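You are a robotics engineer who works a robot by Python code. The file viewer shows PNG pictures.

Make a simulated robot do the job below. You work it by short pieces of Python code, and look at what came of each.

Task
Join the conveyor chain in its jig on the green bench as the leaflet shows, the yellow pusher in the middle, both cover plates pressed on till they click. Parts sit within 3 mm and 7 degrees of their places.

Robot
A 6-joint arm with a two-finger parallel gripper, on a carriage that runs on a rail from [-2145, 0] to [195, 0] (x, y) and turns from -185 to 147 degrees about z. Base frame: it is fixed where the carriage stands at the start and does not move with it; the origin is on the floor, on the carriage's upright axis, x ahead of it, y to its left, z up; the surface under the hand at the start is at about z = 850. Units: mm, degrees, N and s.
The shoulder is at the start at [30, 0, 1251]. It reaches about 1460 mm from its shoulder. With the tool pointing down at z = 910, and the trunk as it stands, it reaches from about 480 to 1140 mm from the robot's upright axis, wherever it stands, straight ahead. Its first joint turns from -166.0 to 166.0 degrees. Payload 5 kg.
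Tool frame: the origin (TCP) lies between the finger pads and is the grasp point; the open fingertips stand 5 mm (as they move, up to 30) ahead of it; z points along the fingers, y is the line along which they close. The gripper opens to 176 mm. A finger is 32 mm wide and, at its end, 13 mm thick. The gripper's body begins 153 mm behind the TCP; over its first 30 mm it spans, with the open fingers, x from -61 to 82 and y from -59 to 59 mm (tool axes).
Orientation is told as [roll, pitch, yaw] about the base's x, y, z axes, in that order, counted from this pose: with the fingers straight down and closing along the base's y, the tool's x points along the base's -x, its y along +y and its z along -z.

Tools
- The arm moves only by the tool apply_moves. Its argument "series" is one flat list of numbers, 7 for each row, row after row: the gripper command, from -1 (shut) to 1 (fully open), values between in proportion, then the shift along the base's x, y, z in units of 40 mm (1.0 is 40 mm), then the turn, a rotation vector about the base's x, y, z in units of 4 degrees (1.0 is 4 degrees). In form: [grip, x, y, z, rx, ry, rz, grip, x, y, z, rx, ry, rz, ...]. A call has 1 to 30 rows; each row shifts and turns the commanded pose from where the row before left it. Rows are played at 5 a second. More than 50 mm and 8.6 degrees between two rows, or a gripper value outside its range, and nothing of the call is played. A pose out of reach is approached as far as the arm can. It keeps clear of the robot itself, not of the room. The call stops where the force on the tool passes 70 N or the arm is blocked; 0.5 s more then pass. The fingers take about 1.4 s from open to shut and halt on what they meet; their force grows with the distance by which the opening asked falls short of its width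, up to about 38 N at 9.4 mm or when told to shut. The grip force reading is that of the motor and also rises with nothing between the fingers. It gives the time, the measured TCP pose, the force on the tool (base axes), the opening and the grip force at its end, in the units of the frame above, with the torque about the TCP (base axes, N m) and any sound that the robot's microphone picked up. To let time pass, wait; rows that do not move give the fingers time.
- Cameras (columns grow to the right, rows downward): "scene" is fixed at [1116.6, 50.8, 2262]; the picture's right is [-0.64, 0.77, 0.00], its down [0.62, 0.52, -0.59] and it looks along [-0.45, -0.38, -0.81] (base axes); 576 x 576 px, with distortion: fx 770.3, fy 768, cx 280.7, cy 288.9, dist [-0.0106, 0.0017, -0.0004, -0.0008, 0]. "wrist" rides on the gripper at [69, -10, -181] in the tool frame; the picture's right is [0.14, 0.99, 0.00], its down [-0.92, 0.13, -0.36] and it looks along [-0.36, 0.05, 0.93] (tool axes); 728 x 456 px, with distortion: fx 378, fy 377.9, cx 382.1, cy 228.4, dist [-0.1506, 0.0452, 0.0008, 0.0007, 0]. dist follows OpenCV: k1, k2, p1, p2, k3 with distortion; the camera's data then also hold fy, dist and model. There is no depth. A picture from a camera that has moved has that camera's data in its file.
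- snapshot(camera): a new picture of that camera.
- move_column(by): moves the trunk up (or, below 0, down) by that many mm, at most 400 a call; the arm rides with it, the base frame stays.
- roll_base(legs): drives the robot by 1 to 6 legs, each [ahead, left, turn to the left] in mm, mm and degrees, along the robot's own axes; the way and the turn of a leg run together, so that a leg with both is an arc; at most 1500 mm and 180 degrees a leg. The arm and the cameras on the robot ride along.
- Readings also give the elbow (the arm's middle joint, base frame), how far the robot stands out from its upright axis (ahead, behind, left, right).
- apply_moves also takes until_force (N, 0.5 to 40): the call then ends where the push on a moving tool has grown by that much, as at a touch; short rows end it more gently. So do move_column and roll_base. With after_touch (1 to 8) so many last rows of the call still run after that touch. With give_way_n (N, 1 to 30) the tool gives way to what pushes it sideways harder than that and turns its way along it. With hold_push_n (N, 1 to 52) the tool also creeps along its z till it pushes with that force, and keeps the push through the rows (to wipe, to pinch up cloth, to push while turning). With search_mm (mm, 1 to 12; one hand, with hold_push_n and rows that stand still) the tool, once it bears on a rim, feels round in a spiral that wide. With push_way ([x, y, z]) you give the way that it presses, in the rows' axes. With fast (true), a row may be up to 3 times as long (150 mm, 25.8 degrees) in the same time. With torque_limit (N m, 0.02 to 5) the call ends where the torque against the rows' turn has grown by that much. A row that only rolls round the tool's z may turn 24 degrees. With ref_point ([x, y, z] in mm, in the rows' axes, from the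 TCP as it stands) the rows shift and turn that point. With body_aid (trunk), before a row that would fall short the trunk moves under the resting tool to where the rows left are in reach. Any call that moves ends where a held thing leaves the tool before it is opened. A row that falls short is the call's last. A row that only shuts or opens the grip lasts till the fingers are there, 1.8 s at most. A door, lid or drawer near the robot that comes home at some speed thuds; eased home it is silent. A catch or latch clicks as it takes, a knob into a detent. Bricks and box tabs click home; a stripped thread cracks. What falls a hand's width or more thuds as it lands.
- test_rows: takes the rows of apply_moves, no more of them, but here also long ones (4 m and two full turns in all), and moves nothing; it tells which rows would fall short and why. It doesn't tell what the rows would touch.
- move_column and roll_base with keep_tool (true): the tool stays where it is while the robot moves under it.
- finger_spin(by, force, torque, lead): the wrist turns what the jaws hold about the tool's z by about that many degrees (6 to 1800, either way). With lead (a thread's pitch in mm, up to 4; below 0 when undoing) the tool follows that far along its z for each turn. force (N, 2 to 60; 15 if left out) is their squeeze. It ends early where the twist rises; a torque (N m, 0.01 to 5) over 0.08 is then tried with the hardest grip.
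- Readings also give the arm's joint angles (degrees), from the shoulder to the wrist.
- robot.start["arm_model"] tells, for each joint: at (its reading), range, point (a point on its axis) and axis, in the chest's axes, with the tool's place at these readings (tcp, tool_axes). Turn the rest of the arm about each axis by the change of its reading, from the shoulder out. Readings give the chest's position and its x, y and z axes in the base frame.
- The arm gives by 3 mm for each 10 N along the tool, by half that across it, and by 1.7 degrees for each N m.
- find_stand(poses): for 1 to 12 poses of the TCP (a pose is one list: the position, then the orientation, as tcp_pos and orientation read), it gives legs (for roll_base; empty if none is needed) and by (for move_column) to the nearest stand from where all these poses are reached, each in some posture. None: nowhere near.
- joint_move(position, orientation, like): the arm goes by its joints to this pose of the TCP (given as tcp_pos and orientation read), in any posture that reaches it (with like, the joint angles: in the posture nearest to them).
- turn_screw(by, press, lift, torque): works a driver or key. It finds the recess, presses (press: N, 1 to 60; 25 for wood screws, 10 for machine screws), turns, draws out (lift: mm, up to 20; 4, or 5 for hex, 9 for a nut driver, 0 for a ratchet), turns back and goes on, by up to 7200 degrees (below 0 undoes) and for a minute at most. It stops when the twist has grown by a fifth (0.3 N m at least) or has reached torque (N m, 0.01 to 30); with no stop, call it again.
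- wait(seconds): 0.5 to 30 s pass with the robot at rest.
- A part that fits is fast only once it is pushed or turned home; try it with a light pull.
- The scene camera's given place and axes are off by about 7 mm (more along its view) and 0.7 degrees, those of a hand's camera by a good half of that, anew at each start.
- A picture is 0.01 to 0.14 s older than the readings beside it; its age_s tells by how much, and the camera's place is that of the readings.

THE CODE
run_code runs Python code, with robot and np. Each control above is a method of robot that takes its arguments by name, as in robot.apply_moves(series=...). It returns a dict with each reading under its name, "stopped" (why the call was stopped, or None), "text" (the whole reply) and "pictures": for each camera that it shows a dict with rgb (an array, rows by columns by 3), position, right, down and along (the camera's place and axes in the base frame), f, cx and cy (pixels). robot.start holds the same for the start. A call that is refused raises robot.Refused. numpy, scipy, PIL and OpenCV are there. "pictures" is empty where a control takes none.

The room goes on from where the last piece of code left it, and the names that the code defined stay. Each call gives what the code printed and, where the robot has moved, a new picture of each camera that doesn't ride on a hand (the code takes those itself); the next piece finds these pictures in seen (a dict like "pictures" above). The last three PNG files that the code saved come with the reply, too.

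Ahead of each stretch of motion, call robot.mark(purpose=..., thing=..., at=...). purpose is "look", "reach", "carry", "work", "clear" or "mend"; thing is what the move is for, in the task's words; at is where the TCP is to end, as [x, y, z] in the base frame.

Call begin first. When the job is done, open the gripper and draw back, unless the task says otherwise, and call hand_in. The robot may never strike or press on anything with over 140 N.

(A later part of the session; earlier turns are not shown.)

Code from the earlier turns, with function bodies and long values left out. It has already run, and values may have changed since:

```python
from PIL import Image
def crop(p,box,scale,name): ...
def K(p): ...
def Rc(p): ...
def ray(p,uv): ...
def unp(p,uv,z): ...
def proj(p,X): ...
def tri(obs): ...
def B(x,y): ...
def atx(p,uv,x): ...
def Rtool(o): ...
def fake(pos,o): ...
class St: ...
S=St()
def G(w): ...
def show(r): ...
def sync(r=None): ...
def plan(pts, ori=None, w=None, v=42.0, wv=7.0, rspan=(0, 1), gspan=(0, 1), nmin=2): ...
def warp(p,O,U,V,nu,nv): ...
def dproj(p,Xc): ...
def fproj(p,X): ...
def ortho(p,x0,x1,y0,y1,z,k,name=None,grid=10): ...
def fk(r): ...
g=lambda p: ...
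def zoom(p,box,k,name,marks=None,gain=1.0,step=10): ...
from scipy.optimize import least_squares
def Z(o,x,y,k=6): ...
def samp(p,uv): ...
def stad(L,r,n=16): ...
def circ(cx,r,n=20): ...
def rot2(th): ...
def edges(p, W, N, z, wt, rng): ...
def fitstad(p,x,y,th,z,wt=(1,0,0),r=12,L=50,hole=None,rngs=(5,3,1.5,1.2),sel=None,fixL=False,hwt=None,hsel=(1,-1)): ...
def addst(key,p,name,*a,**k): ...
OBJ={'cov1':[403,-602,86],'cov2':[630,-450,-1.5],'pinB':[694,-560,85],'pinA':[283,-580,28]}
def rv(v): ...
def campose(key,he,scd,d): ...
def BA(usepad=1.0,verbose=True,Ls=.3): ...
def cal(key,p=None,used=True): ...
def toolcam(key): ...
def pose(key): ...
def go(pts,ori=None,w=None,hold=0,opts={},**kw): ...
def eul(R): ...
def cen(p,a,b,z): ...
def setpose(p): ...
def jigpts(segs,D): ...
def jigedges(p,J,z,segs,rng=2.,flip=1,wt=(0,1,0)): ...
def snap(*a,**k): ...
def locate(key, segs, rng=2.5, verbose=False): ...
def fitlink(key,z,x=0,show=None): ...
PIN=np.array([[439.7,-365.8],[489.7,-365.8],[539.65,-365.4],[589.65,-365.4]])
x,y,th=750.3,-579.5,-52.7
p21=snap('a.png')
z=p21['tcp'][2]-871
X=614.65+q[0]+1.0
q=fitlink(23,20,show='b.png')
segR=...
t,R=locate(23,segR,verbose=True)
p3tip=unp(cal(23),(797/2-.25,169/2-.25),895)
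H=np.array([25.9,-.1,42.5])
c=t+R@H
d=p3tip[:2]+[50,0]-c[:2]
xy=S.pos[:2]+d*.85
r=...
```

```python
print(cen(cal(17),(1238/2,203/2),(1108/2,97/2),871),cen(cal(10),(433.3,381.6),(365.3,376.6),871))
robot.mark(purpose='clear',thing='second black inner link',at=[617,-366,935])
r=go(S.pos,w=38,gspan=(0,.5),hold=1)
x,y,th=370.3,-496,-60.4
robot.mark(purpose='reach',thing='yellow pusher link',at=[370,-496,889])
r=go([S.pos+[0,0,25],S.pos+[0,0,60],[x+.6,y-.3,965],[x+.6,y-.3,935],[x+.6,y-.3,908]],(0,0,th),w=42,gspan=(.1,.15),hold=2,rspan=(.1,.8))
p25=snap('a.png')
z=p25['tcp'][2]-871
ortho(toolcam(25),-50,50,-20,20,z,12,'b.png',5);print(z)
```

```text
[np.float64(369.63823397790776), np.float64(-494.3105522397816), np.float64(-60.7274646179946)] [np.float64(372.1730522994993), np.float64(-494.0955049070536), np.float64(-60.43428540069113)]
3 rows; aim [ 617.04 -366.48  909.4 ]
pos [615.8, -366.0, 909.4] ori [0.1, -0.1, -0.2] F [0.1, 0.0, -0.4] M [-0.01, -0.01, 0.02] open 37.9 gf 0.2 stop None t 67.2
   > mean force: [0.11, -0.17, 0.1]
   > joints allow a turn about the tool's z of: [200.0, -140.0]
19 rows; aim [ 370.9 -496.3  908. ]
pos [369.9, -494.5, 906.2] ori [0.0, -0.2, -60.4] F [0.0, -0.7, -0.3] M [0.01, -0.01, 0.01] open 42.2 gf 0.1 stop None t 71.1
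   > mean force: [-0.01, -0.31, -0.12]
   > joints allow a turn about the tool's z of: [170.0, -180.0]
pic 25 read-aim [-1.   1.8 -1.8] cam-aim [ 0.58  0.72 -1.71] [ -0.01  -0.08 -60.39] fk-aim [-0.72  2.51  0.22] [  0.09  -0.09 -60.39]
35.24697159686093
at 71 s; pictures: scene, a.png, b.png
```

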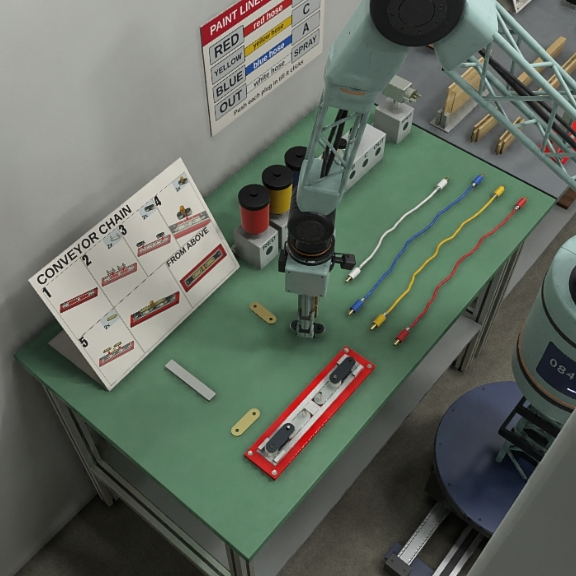

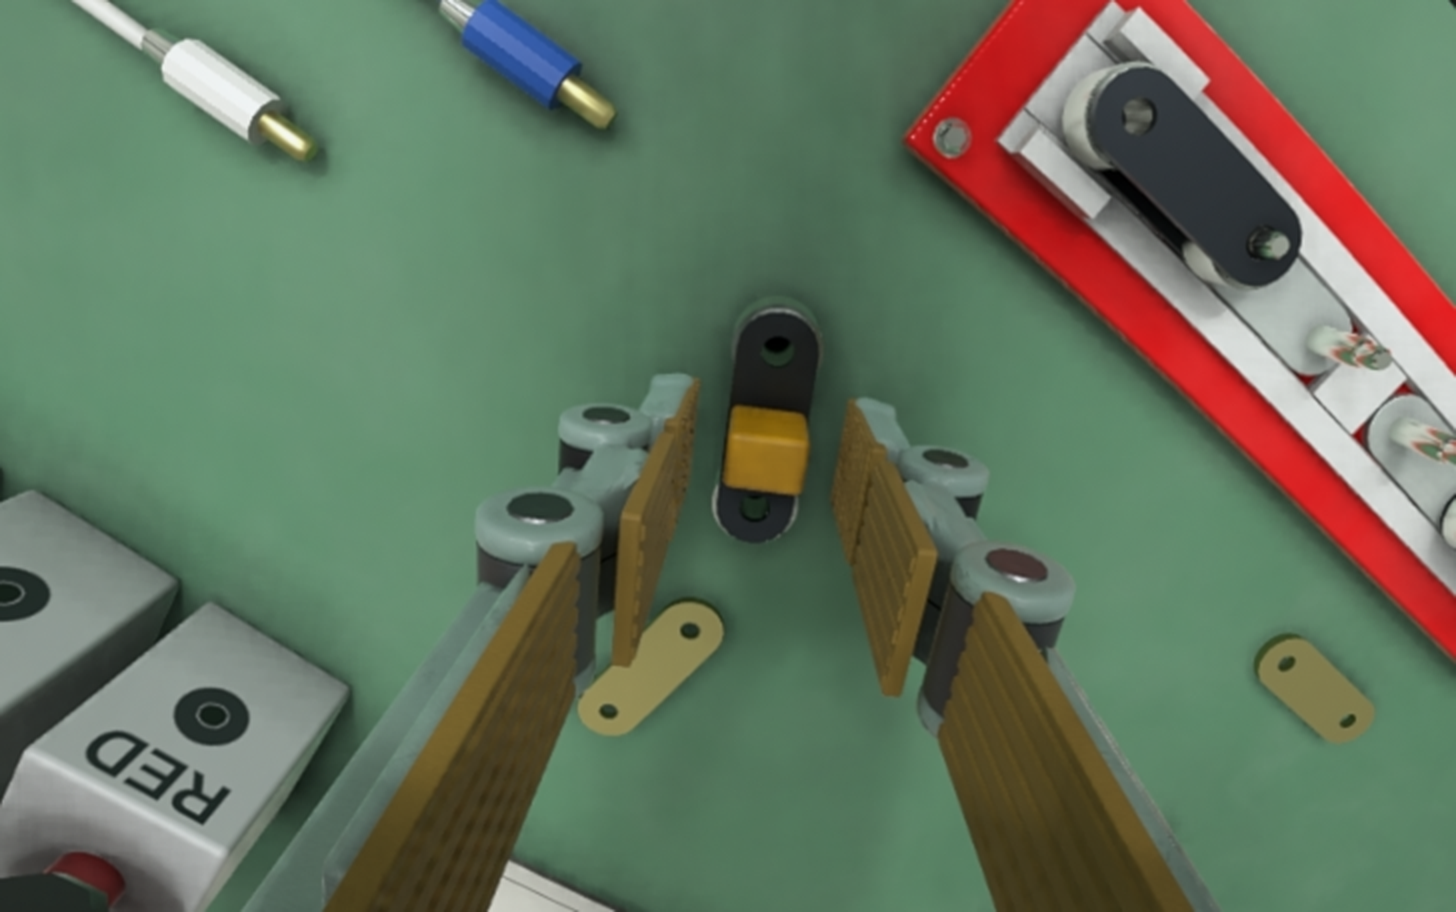

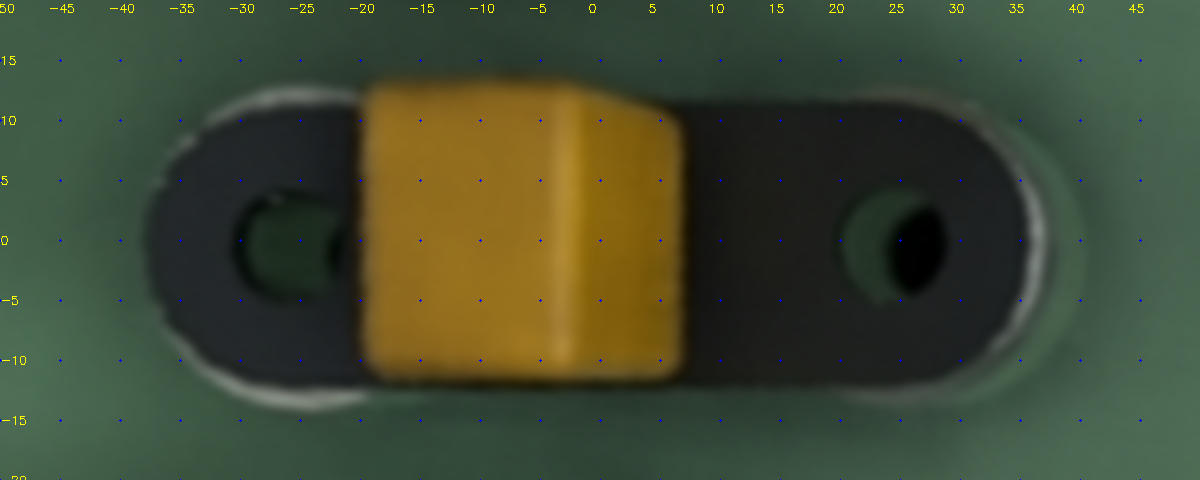

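```python
xy=(S.pos+S.R@[-.8,-.4,0])[:2]
r=go([[*xy,901],[*xy,891.5]],v=10)
r=go(S.pos,w=15,gspan=(0,.5),hold=2)
p26=snap();ortho(toolcam(26),-50,50,-20,20,19.5,12,'c.png',5)
assert 23<r['opening']<24.5
robot.mark(purpose='carry',thing='yellow pusher link onto the two middle pins',at=[515,-366,906])
r=go([[*S.pos[:2],970],[515.7,-365.7,980],[515.7,-365.7,943]],(0,0,0),v=36,wv=8,rspan=(.1,.85),hold=2)
p27=snap('a.png')
ortho(toolcam(27),-50,50,-20,20,19.5,12,'b.png',5);
```

```text
2 rows; aim [ 370.95 -497.19  891.5 ]
pos [369.6, -496.8, 890.1] ori [0.1, 0.0, -60.4] F [-0.1, -0.1, 0.0] M [-0.04, -0.01, 0.01] open 42.2 gf 0.1 stop None t 72.0
   > joints allow a turn about the tool's z of: [170.0, -180.0]
4 rows; aim [ 370.95 -497.19  891.5 ]
pos [369.6, -496.7, 890.2] ori [0.1, 0.0, -60.4] F [-0.1, -0.1, 0.2] M [-0.05, 0.01, -0.01] open 23.7 gf 29.8 stop None t 73.3
   > mean force: [-0.01, -0.13, 0.01]
   > joints allow a turn about the tool's z of: [170.0, -180.0]
pic 26 read-aim [-1.35  0.49 -1.3 ] cam-aim [ 0.01  0.25 -1.59] [  0.05  -0.   -60.46] fk-aim [-0.72  1.31  0.58] [  0.07  -0.09 -60.49]
16 rows; aim [ 515.7 -365.7  943. ]
pos [514.0, -365.1, 941.0] ori [0.1, 0.0, 0.0] F [0.2, -0.2, -1.1] M [-0.03, 0.0, -0.03] open 23.7 gf 29.8 stop None t 76.6
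   > mean force: [-0.5, -0.06, -1.76]
   > joints allow a turn about the tool's z of: [210.0, -130.0]
pic 27 read-aim [-1.7  0.6 -2. ] cam-aim [-1.04  1.8  -2.  ] [ 0.09 -0.15  0.09] fk-aim [-1.81  1.43 -0.22] [ 0.07 -0.17  0.02]
at 77 s; pictures: scene, c.png, a.png, b.png
```

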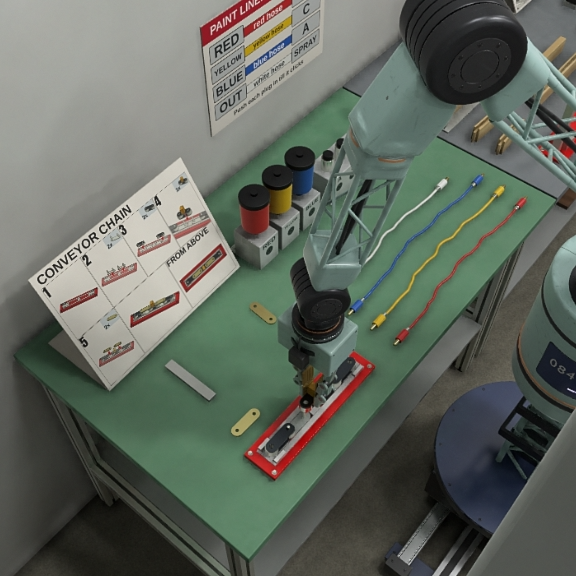

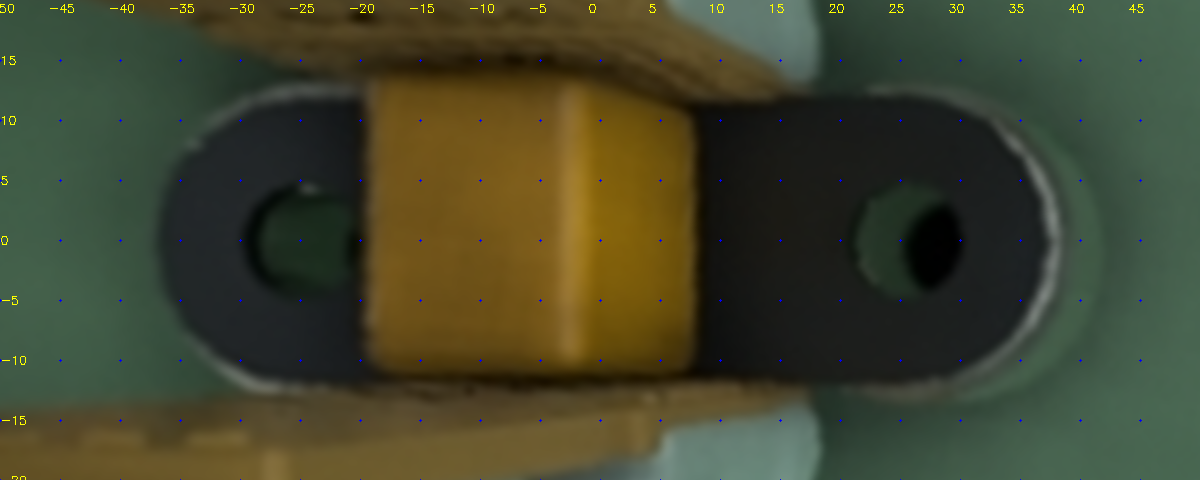

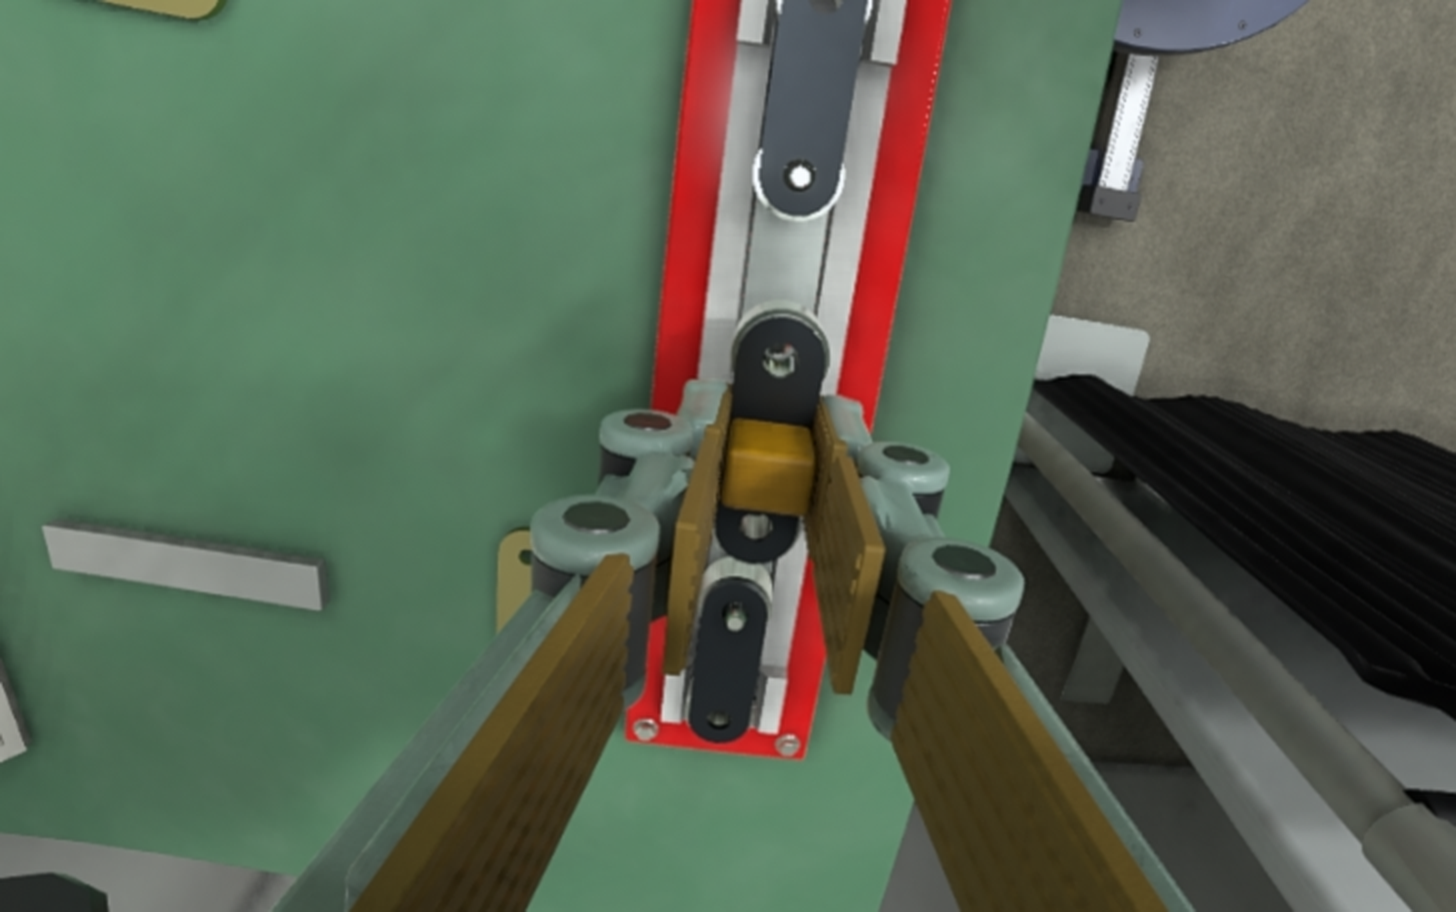

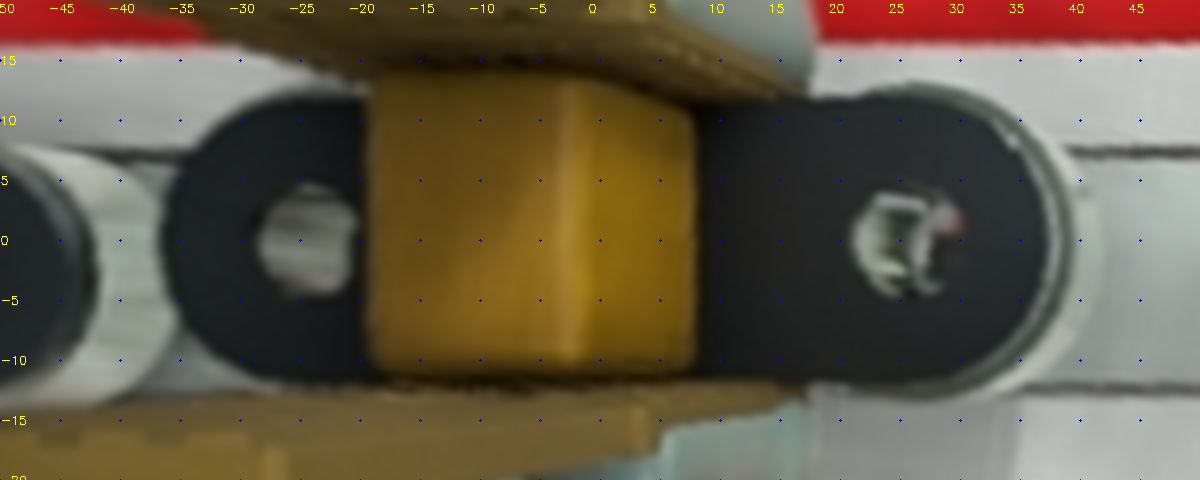

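```python
segM=[('hw',sg,a,a+25) for sg in (1,-1) for a in (-105,-80,-55)]
t,R=locate(27,segM,verbose=True)
def fitcirc(p,c,z,r,wt=(1,1,1),rngs=(1.8,1,.8)):
    q=np.array([c[0],c[1],r])
    for rng in rngs:
        P,N=circ(0,q[2],24);E,U,ok=edges(p,P+q[:2],N,z,wt,rng);E=E[ok]
        q=least_squares(lambda v:np.r_[np.linalg.norm(E-v[:2],axis=1)-v[2],(v[2]-r)*1],q,loss='soft_l1',f_scale=.2).x
    return q
a=fitcirc(cal(27),PIN[0],895,3);b=fitcirc(cal(27),PIN[3],895,3);print(a,b)
H=np.array([.55,-.05,40]);c=t+R@H;print(c,(a+b)[:2]/2-c[:2])
ortho(cal(27),420,610,-390,-340,895,7.5,'a.png',5);
```

```text
[('hw', 1, np.float64(0.03)), ('hw', 1, np.float64(-0.04)), ('hw', 1, np.float64(0.08)), ('hw', -1, np.float64(0.02)), ('hw', -1, np.float64(-0.05)), ('hw', -1, np.float64(-0.03))]
TCP [ 514.33 -365.3   940.54] ori [ 0.09 -0.08  0.11] d [ 0.   -0.8  -0.45 -0.   -0.    0.06] true-aim [-1.37  0.4  -2.46] maxres 0.0849879390003494
[ 440.93 -365.98    2.78] [ 590.28 -366.26    2.79]
[ 513.83 -365.29  900.54] [ 1.77 -0.83]
at 77 s; pictures: a.png
```

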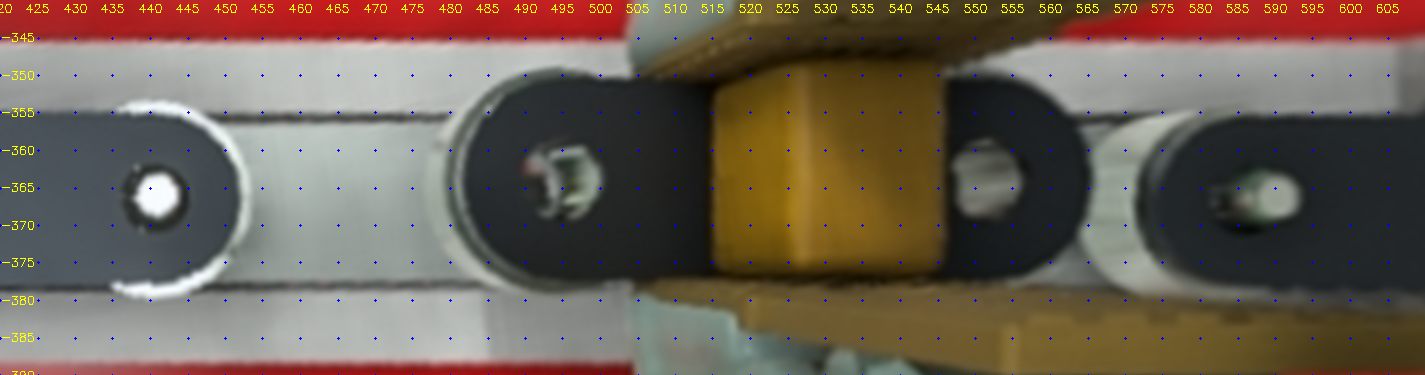

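```python
xy=S.pos[:2]+[1.6,-.55]
r=go([[*xy,942],[*xy,939],[*xy,911]],v=3.2,opts=dict(until_force=6))
if not r['stopped']: r=go([*xy,903],v=1.2,opts=dict(until_force=5))
p28=snap('a.png')
ortho(toolcam(28),-50,50,-20,20,19.5,12,'b.png',5);
```

```text
14 rows; aim [ 517.3  -366.25  911.  ]
pos [515.9, -364.3, 910.4] ori [0.0, -0.1, 0.0] F [0.0, 0.0, -2.2] M [0.0, 0.01, 0.02] open 23.7 gf 29.5 stop None t 79.9
   > joints allow a turn about the tool's z of: [210.0, -130.0]
9 rows; aim [ 517.3  -366.25  905.9 ]
pos [515.7, -364.0, 905.9] ori [0.0, 0.0, 0.0] F [-0.5, 0.8, -0.9] M [-0.01, 0.05, -0.01] open 23.7 gf 29.9 stop stopped in row 8: the force on the tool changed by as much as was asked; the commanded pose now lies on the row's line, as far along as the tool got t 82.0
   > joints allow a turn about the tool's z of: [210.0, -130.0]
   > stopped in row 8: the force on the tool changed by as much as was asked; the commanded pose now lies on the row's line, as far along as the tool got
pic 28 read-aim [-1.6   2.25 -0.  ] cam-aim [-0.33  1.49 -0.43] [ 0.11 -0.13  0.16] fk-aim [-0.96  2.12  1.27] [ 0.   -0.12  0.11]
at 82 s; pictures: scene, a.png, b.png
```

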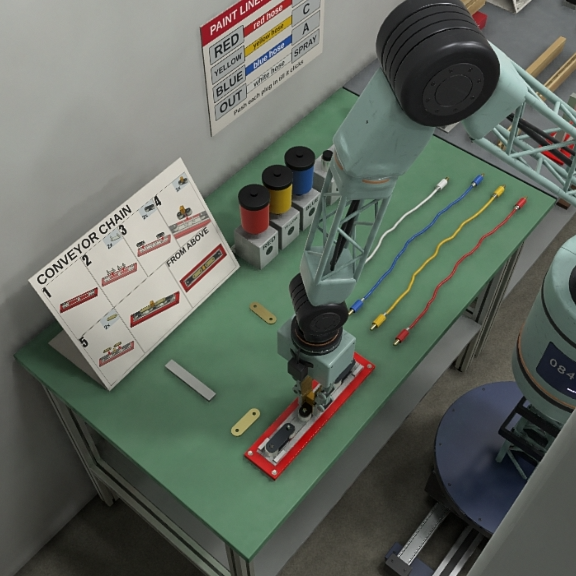

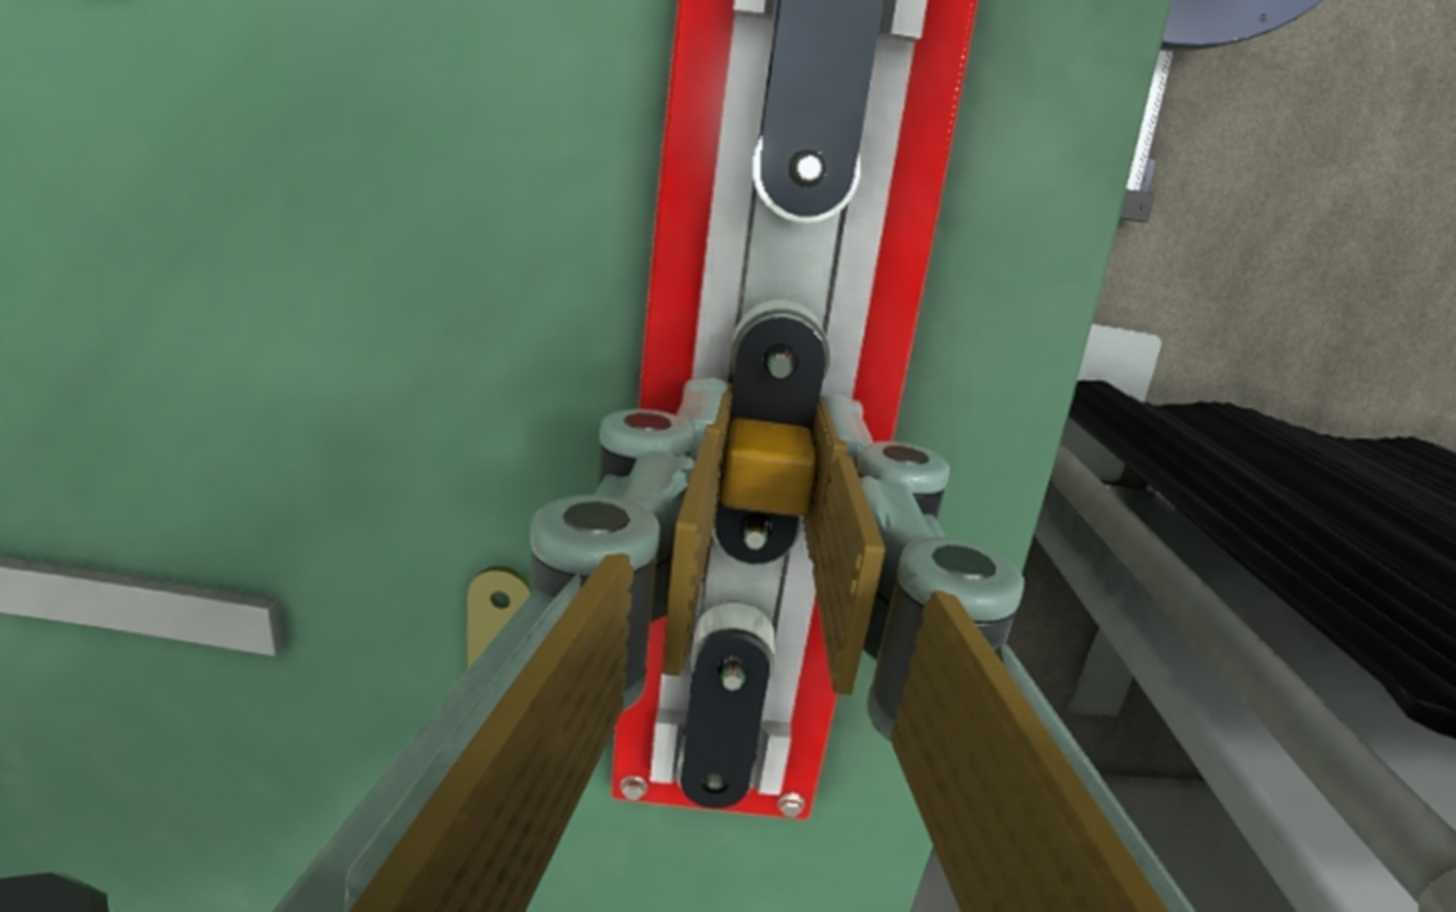

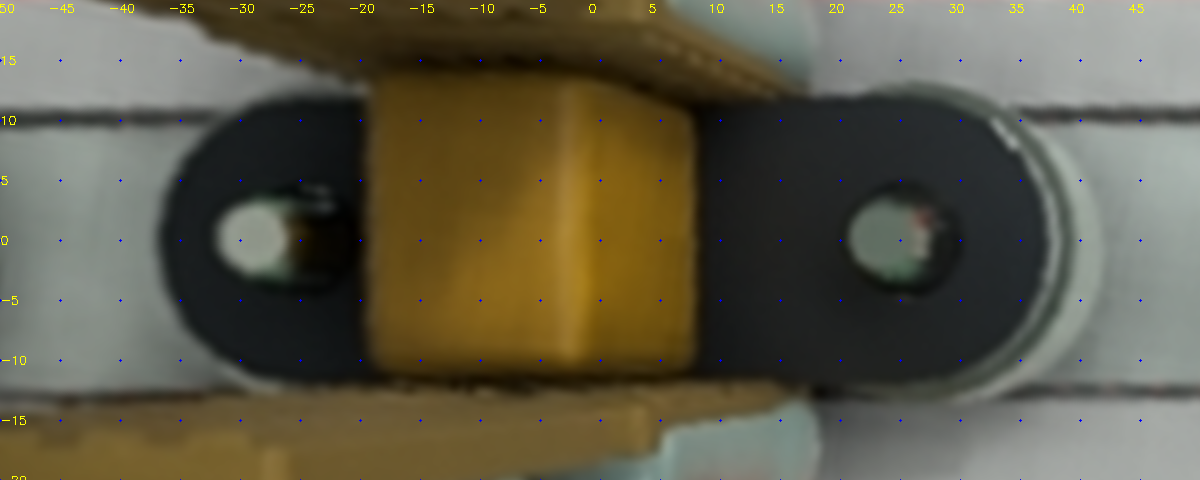

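```python
robot.mark(purpose='clear',thing='yellow pusher link',at=[517,-366,952])
r=go(S.pos,w=37,gspan=(0,.5),hold=1)
r=go([*S.pos[:2],952],v=24,hold=1)
p29=snap();locate(29,segM)
ortho(cal(29),420,610,-390,-340,895,7.5,'c.png',5)
PIN=np.array([fitcirc(cal(29),c,895,3)[:2] for c in PIN+[.6,0]]);print(PIN)
x,y,th=OBJ['cov2']
robot.mark(purpose='reach',thing='first cover plate',at=[622,-452,881])
r=go([[x+1,y-.8,965],[x+1,y-.8,903]],(0,0,th),v=32,hold=2)
p30=snap('a.png')
z=p30['tcp'][2]-855
f=fitstad(toolcam(30),0,0,0,z,hole=3.5);print(z,f['q'],f['mad'])
```

```text
3 rows; aim [ 517.3  -366.25  905.9 ]
pos [515.7, -364.0, 905.9] ori [0.0, 0.0, 0.0] F [-0.2, 0.5, -0.2] M [0.02, -0.05, 0.02] open 37.2 gf 0.1 stop None t 83.2
   > mean force: [0.15, -0.17, 0.14]
   > joints allow a turn about the tool's z of: [210.0, -130.0]
3 rows; aim [ 517.3  -366.25  952.  ]
pos [516.7, -365.6, 950.5] ori [0.0, 0.0, 0.0] F [-0.2, 0.2, -0.9] M [0.08, 0.07, 0.0] open 37.2 gf 0.1 stop None t 84.1
   > joints allow a turn about the tool's z of: [210.0, -130.0]
pic 29 read-aim [-0.6   0.65 -1.5 ] cam-aim [-0.4   0.16 -0.04] [ 0.   -0.13  0.08] fk-aim [-1.17  0.98  1.03] [ 0.   -0.12  0.11]
TCP [ 516.8  -366.18  950.5 ] ori [-0.   -0.07  0.15] d [ 0.   -0.34 -0.73 -0.   -0.01  0.11] true-aim [-0.5   0.07 -1.5 ] maxres 0.08650952602821604
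[[ 440.37 -365.98]
 [ 489.83 -365.8 ]
 [ 540.1  -365.69]
 [ 589.56 -366.08]]
10 rows; aim [ 623.44 -452.88  903.  ]
pos [623.0, -451.2, 902.7] ori [-0.2, -0.1, -1.4] F [0.2, 0.0, 0.1] M [-0.02, -0.04, -0.01] open 37.2 gf 0.0 stop None t 86.2
   > mean force: [0.31, 0.24, -0.4]
   > joints allow a turn about the tool's z of: [210.0, -130.0]
pic 30 read-aim [-0.44  1.68 -0.3 ] cam-aim [ 1.1   0.6  -0.54] [-0.32 -0.01 -1.46] fk-aim [-0.31  2.02  1.11] [-0.24 -0.06 -1.33]
47.579858613195256 [-0.03  0.14  0.34 49.99 12.07  3.54] 0.010302711052064595
at 86 s; pictures: scene, c.png, a.png
```

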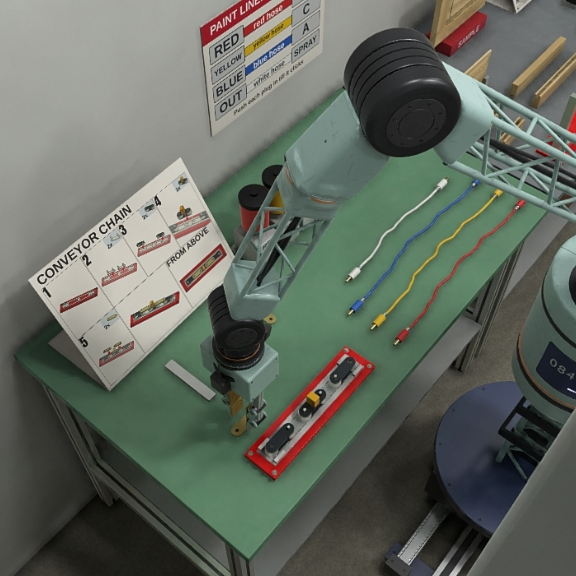

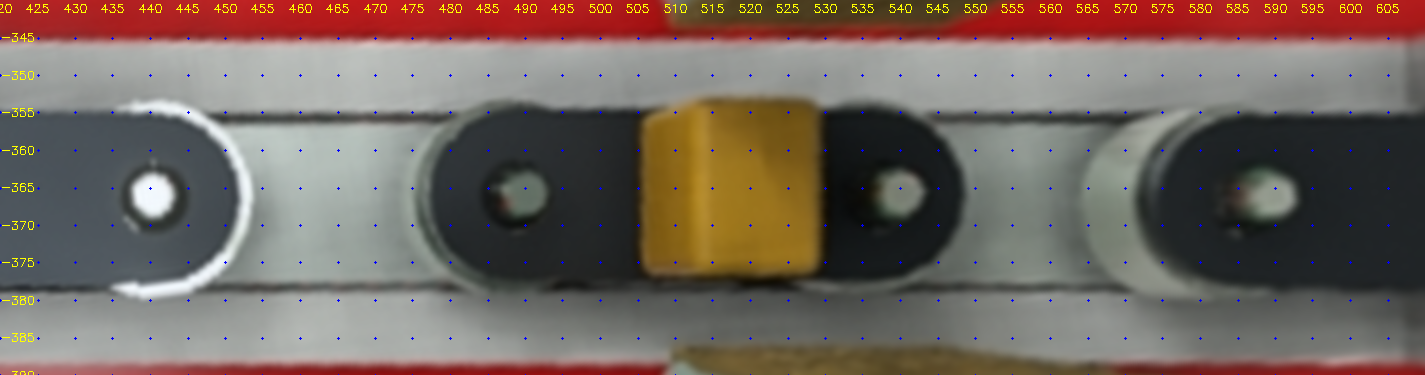

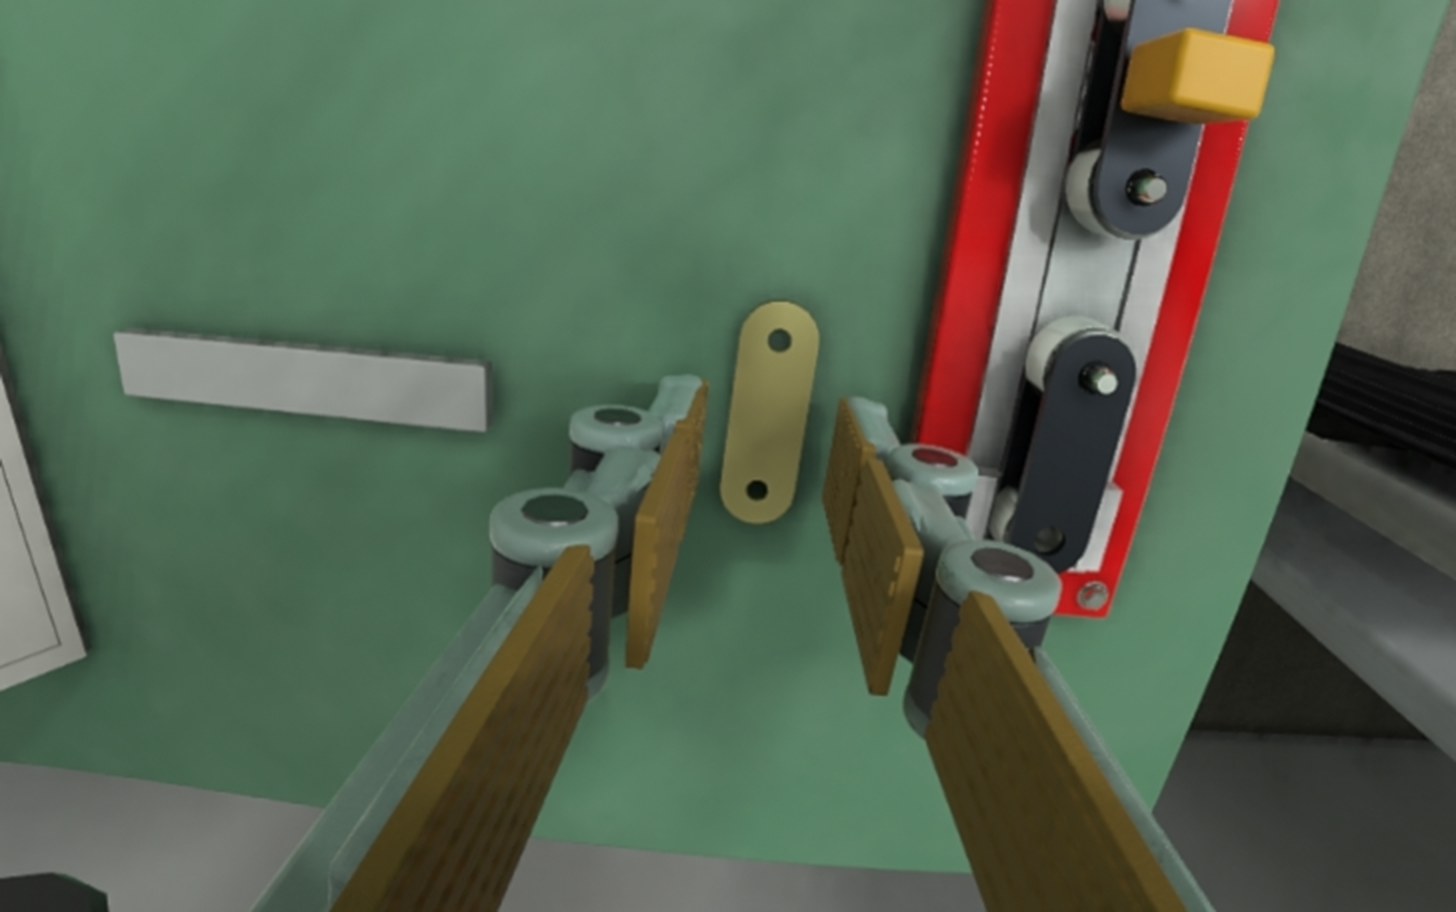

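```python
xy=(S.pos+S.R@[0,.14,0])[:2]
r=go([[*xy,894],[*xy,884]],(0,0,th-.3),v=15)
r=go([*xy,877],v=1.2,opts=dict(until_force=3))
r=go(S.pos+[0,0,0.5],w=12,gspan=(0,.5),hold=2)
p31=snap()
def fitcov(key,z=25,x=0):
    f=fitstad(toolcam(key),x,0,0,z,wt=(.5,.5,-1),hole=3.5,sel=lambda P:np.abs(P[:,0])>22,rngs=(3,2,1.2,1));print('cover',z,f['q'],f['mad']);return f['q']
q=fitcov(31);print(fitstad(toolcam(31),0,0,0,25,hole=3.5,sel=lambda P:np.abs(P[:,0])>22)['q'])
ortho(toolcam(31),-50,50,-20,20,25,12,'a.png',5);
```

```text
2 rows; aim [ 623.44 -452.74  884.  ]
pos [621.8, -451.6, 883.6] ori [-0.3, 0.0, -2.0] F [-0.5, 0.0, 0.1] M [-0.05, -0.04, 0.01] open 37.2 gf 0.1 stop None t 87.1
   > joints allow a turn about the tool's z of: [210.0, -130.0]
8 rows; aim [ 623.44 -452.74  880.  ]
pos [623.0, -450.1, 880.0] ori [-0.3, -0.1, -2.0] F [-0.3, 0.0, 0.4] M [-0.01, 0.01, 0.04] open 37.2 gf 0.0 stop stopped in row 6: the force on the tool changed by as much as was asked; the commanded pose now lies on the row's line, as far along as the tool got t 88.9
   > joints allow a turn about the tool's z of: [210.0, -130.0]
   > stopped in row 6: the force on the tool changed by as much as was asked; the commanded pose now lies on the row's line, as far along as the tool got
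4 rows; aim [ 623.44 -452.74  880.5 ]
pos [621.5, -451.2, 879.2] ori [-0.3, 0.0, -2.0] F [-0.4, 1.0, 0.3] M [-0.01, -0.02, -0.03] open 24.1 gf 37.5 stop None t 90.2
   > mean force: [0.25, 0.03, 0.14]
   > joints allow a turn about the tool's z of: [210.0, -130.0]
pic 31 read-aim [-1.94  1.54 -1.3 ] cam-aim [-0.89  1.09 -1.62] [-0.31 -0.03 -1.95] fk-aim [-2.11  1.67  0.23] [-0.18  0.01 -1.93]
cover 25 [-0.16 -0.12 -0.07 50.33 12.06  3.4 ] 0.011012618694246967
[-0.25 -0.12 -0.02 50.21 12.05  3.57]
at 90 s; pictures: scene, a.png
```

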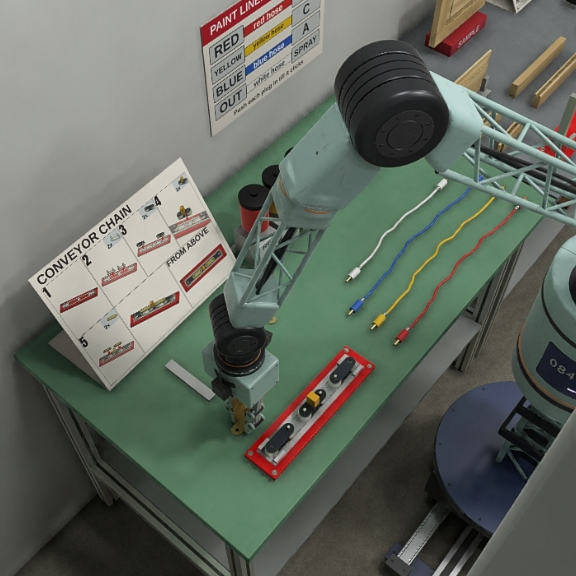

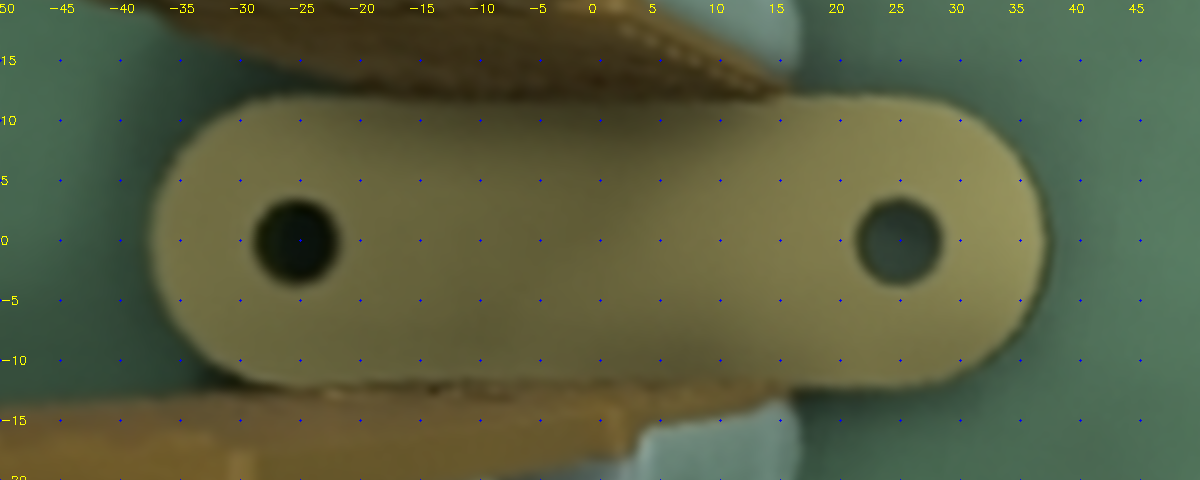

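```python
robot.mark(purpose='carry',thing='first cover plate onto its two pins',at=[565,-366,918])
r=go([[*S.pos[:2],930],[*S.pos[:2],965],[566,-366.8,965],[566,-366.8,930]],(0.1,0,-0.3),v=28,rspan=(.2,.8),hold=2)
p32=snap('a.png')
q=fitcov(32,24.3)
ortho(toolcam(32),-50,50,-20,20,24.3,12,'b.png',5);
segC=[('hw',sg,a,a+25) for sg in (1,-1) for a in (-60,-30,0)]
t,R=locate(32,segC,verbose=True)
a=fitcirc(cal(32),PIN[1],894.3,2.9);print(a,PIN[1])
ortho(cal(32),470,660,-390,-340,894.3,7.5,'c.png',5);
```

```text
12 rows; aim [ 566.  -366.8  930. ]
pos [564.9, -364.1, 930.7] ori [-0.1, -0.2, -0.4] F [-0.1, 0.1, -0.8] M [-0.03, -0.01, -0.02] open 24.1 gf 38.2 stop None t 92.7
   > mean force: [0.02, 0.02, -0.65]
   > joints allow a turn about the tool's z of: [200.0, -140.0]
pic 32 read-aim [-1.1  2.7  0.7] cam-aim [ 0.11  2.19 -1.87] [-0.13 -0.21 -0.4 ] fk-aim [-1.06  2.82  1.54] [-0.06 -0.19 -0.49]
cover 24.3 [ 0.2  -0.26 -0.05 50.35 12.03  3.28] 0.07685316510638174
[('hw', 1, np.float64(-0.03)), ('hw', 1, np.float64(-0.01)), ('hw', 1, np.float64(0.01)), ('hw', -1, np.float64(0.02)), ('hw', -1, np.float64(0.04)), ('hw', -1, np.float64(-0.03))]
TCP [ 565.51 -364.54  929.63] ori [-0.12 -0.2  -0.35] d [ 0.   -0.19  0.22  0.    0.01  0.05] true-aim [-0.49  2.26 -0.37] maxres 0.044355074229564195
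[ 490.59 -365.71    2.8 ] [ 489.83 -365.8 ]
at 93 s; pictures: scene, a.png, b.png, c.png
```

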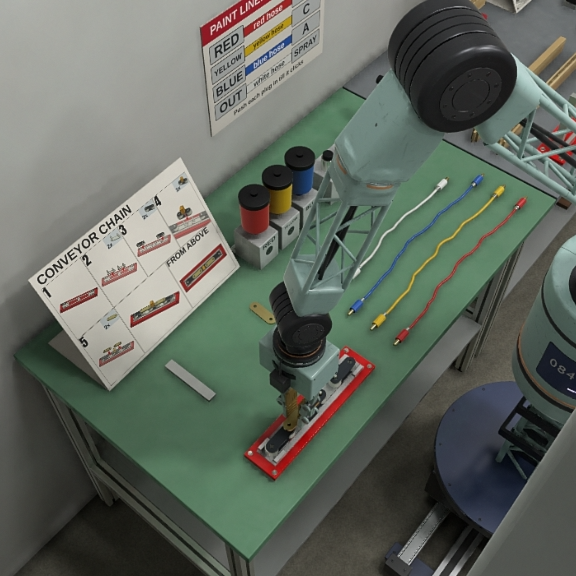

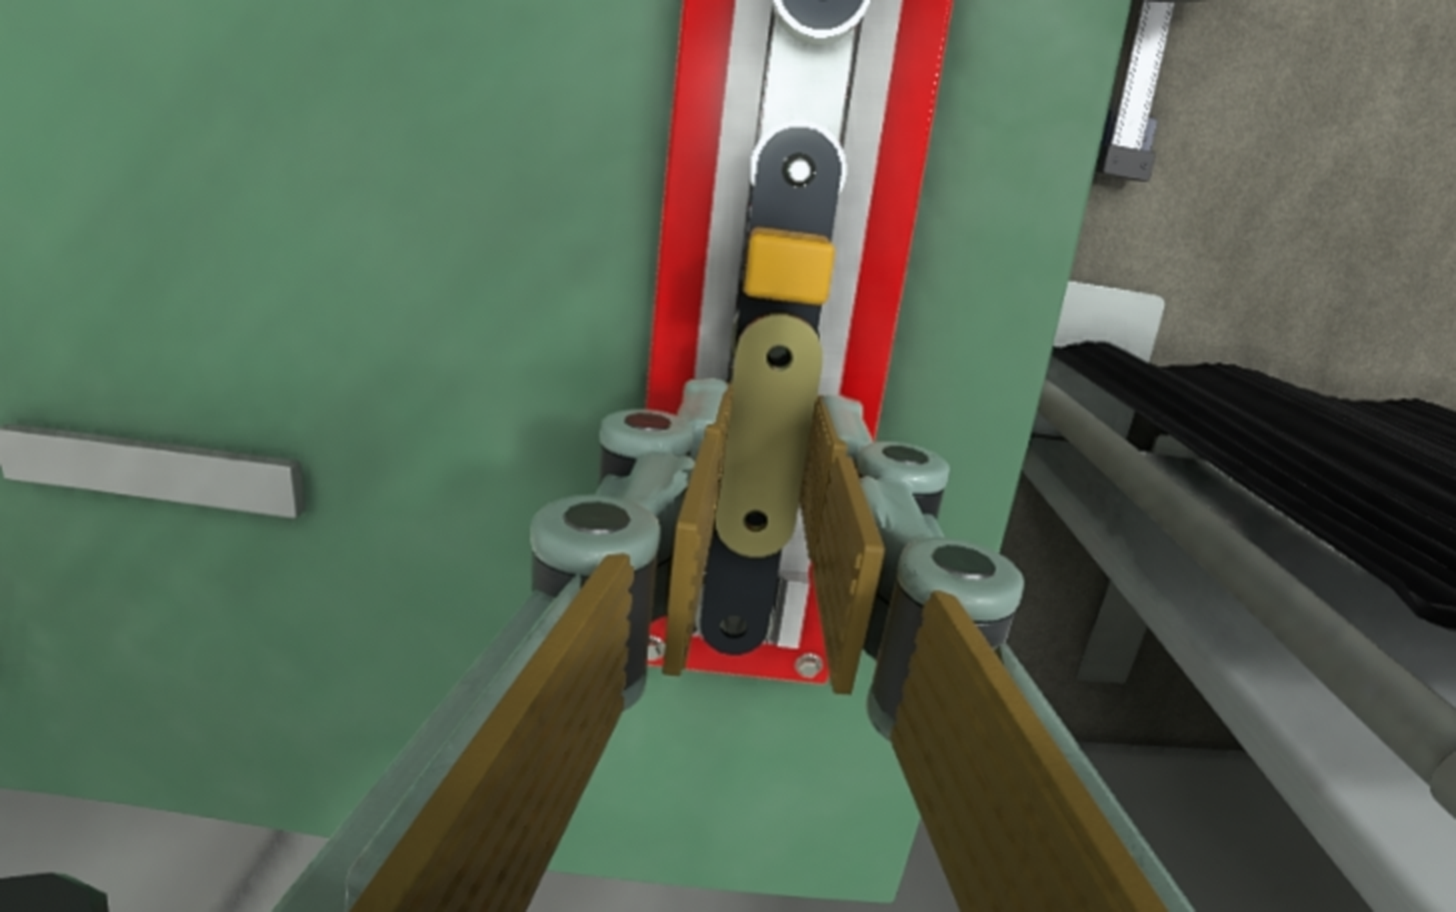

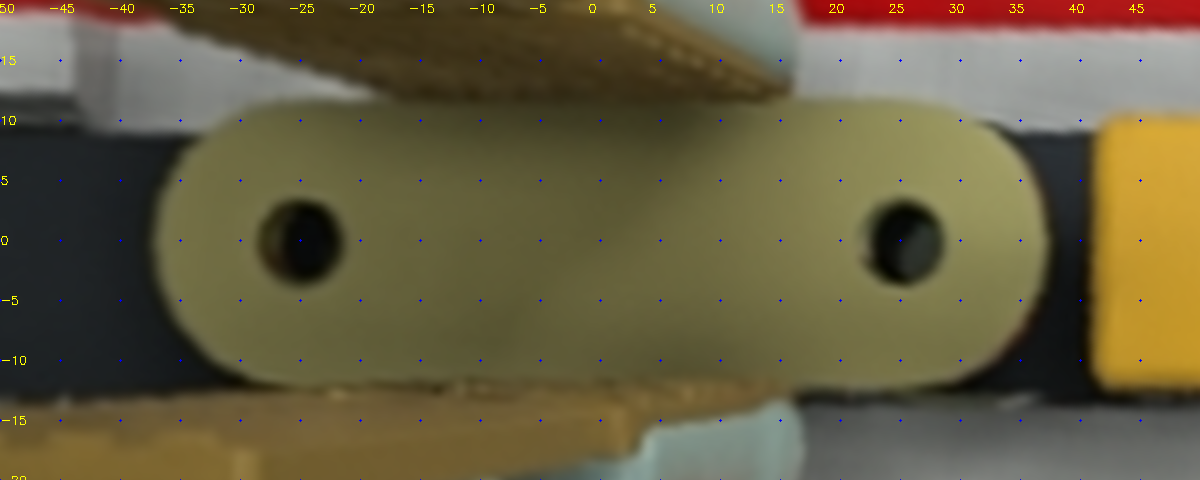

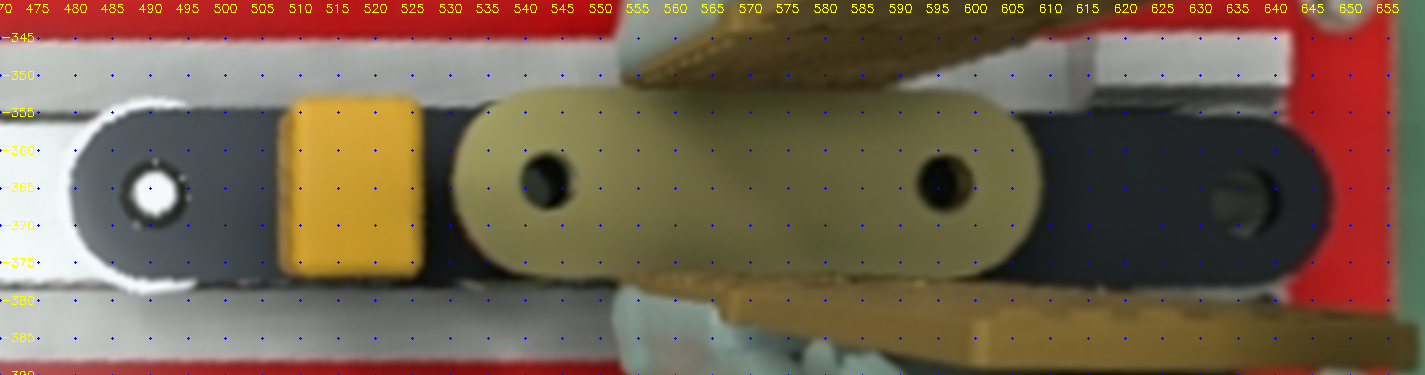

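```python
def coverr(key,segs,ref,off,H):
    t,R=locate(key,segs)
    a=fitcirc(cal(key),ref,894.3,2.9,rngs=(2.2,1.2,.8));c=t+R@H
    e=a[:2]+off-c[:2];print('ref',a,'cover',c,'err',e);return e
HC=np.array([.15,-.24,29.3]);OFF=np.array([75.4,-.1])
r=go(S.pos+[.6,-1.0,-4],v=2.5,hold=2)
p33=snap();e=coverr(33,segC,PIN[1]+[.5,0],OFF,HC)
im=ortho(toolcam(33),-40,40,-15,15,24.3,16,None,5);Image.fromarray(np.clip(im*1.6,0,255).astype(np.uint8)).save('a.png')
```

```text
4 rows; aim [ 566.6 -367.8  926. ]
pos [566.8, -366.8, 925.6] ori [0.0, -0.1, -0.4] F [-0.1, -0.9, -0.5] M [0.01, 0.05, 0.0] open 24.1 gf 38.1 stop None t 93.7
   > mean force: [0.12, -0.23, -0.27]
   > joints allow a turn about the tool's z of: [200.0, -140.0]
pic 33 read-aim [ 0.2  1.  -0.4] cam-aim [-0.85  0.5  -0.29] [-0.01 -0.09 -0.39] fk-aim [-1.35  2.1   0.5 ] [-0.01 -0.11 -0.39]
TCP [ 566.28 -367.27  925.11] ori [-0.01 -0.1  -0.39] d [ 0.   -0.22 -0.55 -0.   -0.    0.  ] true-aim [-0.32  0.53 -0.89] maxres 0.09435317364344797
ref [ 491.05 -365.75    2.76] cover [ 566.17 -367.51  895.81] err [0.27 1.67]
at 94 s; pictures: scene, a.png
```

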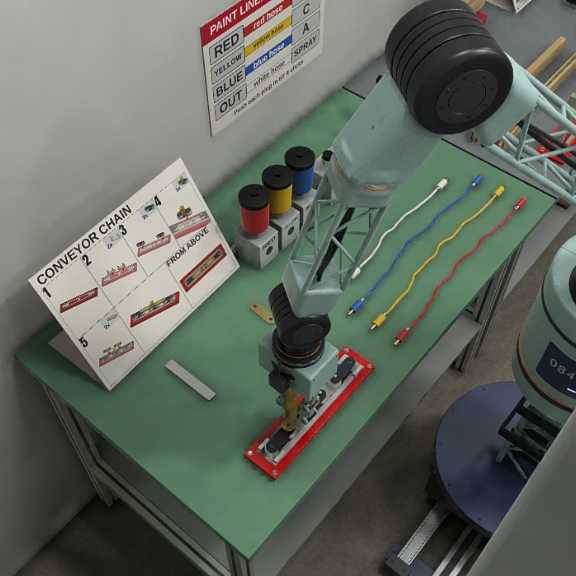

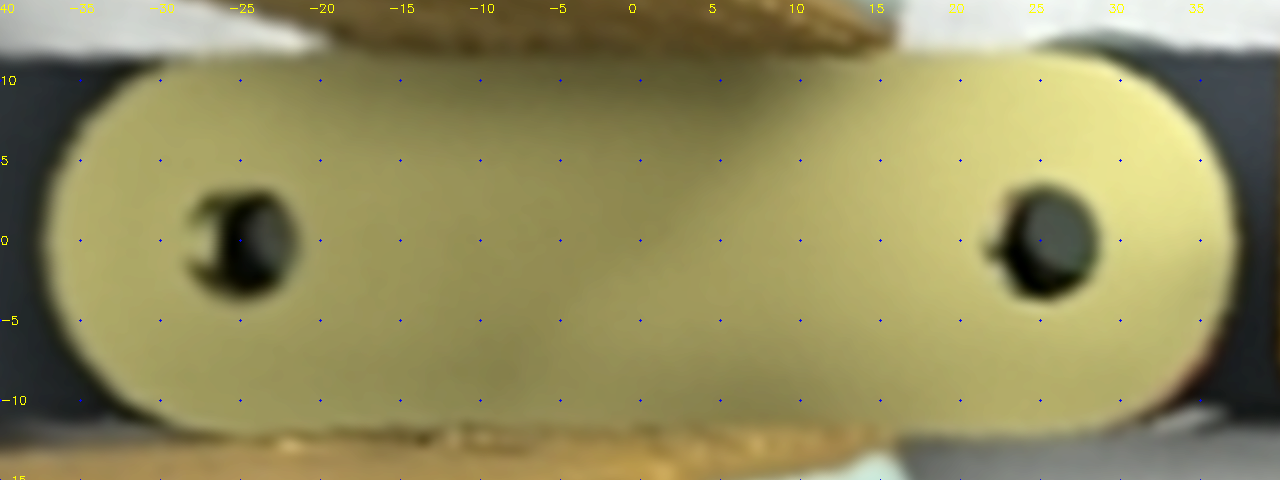

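```python
r=go(S.pos+[.2,1.2,0],hold=3)
p34=snap();e=coverr(34,segC,PIN[1]+[.5,0],OFF,HC)
def viewcov(k,name='a.png'):
    im=ortho(toolcam(k),-40,40,-15,15,24.3,16,None,5);Image.fromarray(np.clip(im*1.6,0,255).astype(np.uint8)).save(name)
viewcov(34)
```

```text
5 rows; aim [ 566.8 -366.6  926. ]
pos [564.8, -365.0, 926.1] ori [0.0, -0.1, -0.4] F [0.3, 0.5, -0.9] M [0.01, 0.02, 0.01] open 24.1 gf 37.7 stop None t 94.8
   > mean force: [0.0, 0.15, -0.66]
   > joints allow a turn about the tool's z of: [200.0, -140.0]
pic 34 read-aim [-2.   1.6  0.1] cam-aim [ 0.04  1.93 -1.88] [ 0.   -0.18 -0.39] fk-aim [-1.07  2.04  1.33] [-0.06 -0.19 -0.39]
TCP [ 565.82 -365.92  924.91] ori [ 0.   -0.14 -0.39] d [ 0.   -1.09 -0.2  -0.    0.    0.  ] true-aim [-0.98  0.68 -1.09] maxres 0.081583325529472
ref [ 490.44 -365.72    2.73] cover [ 565.74 -366.16  895.61] err [0.1  0.34]
at 95 s; pictures: scene, a.png
```

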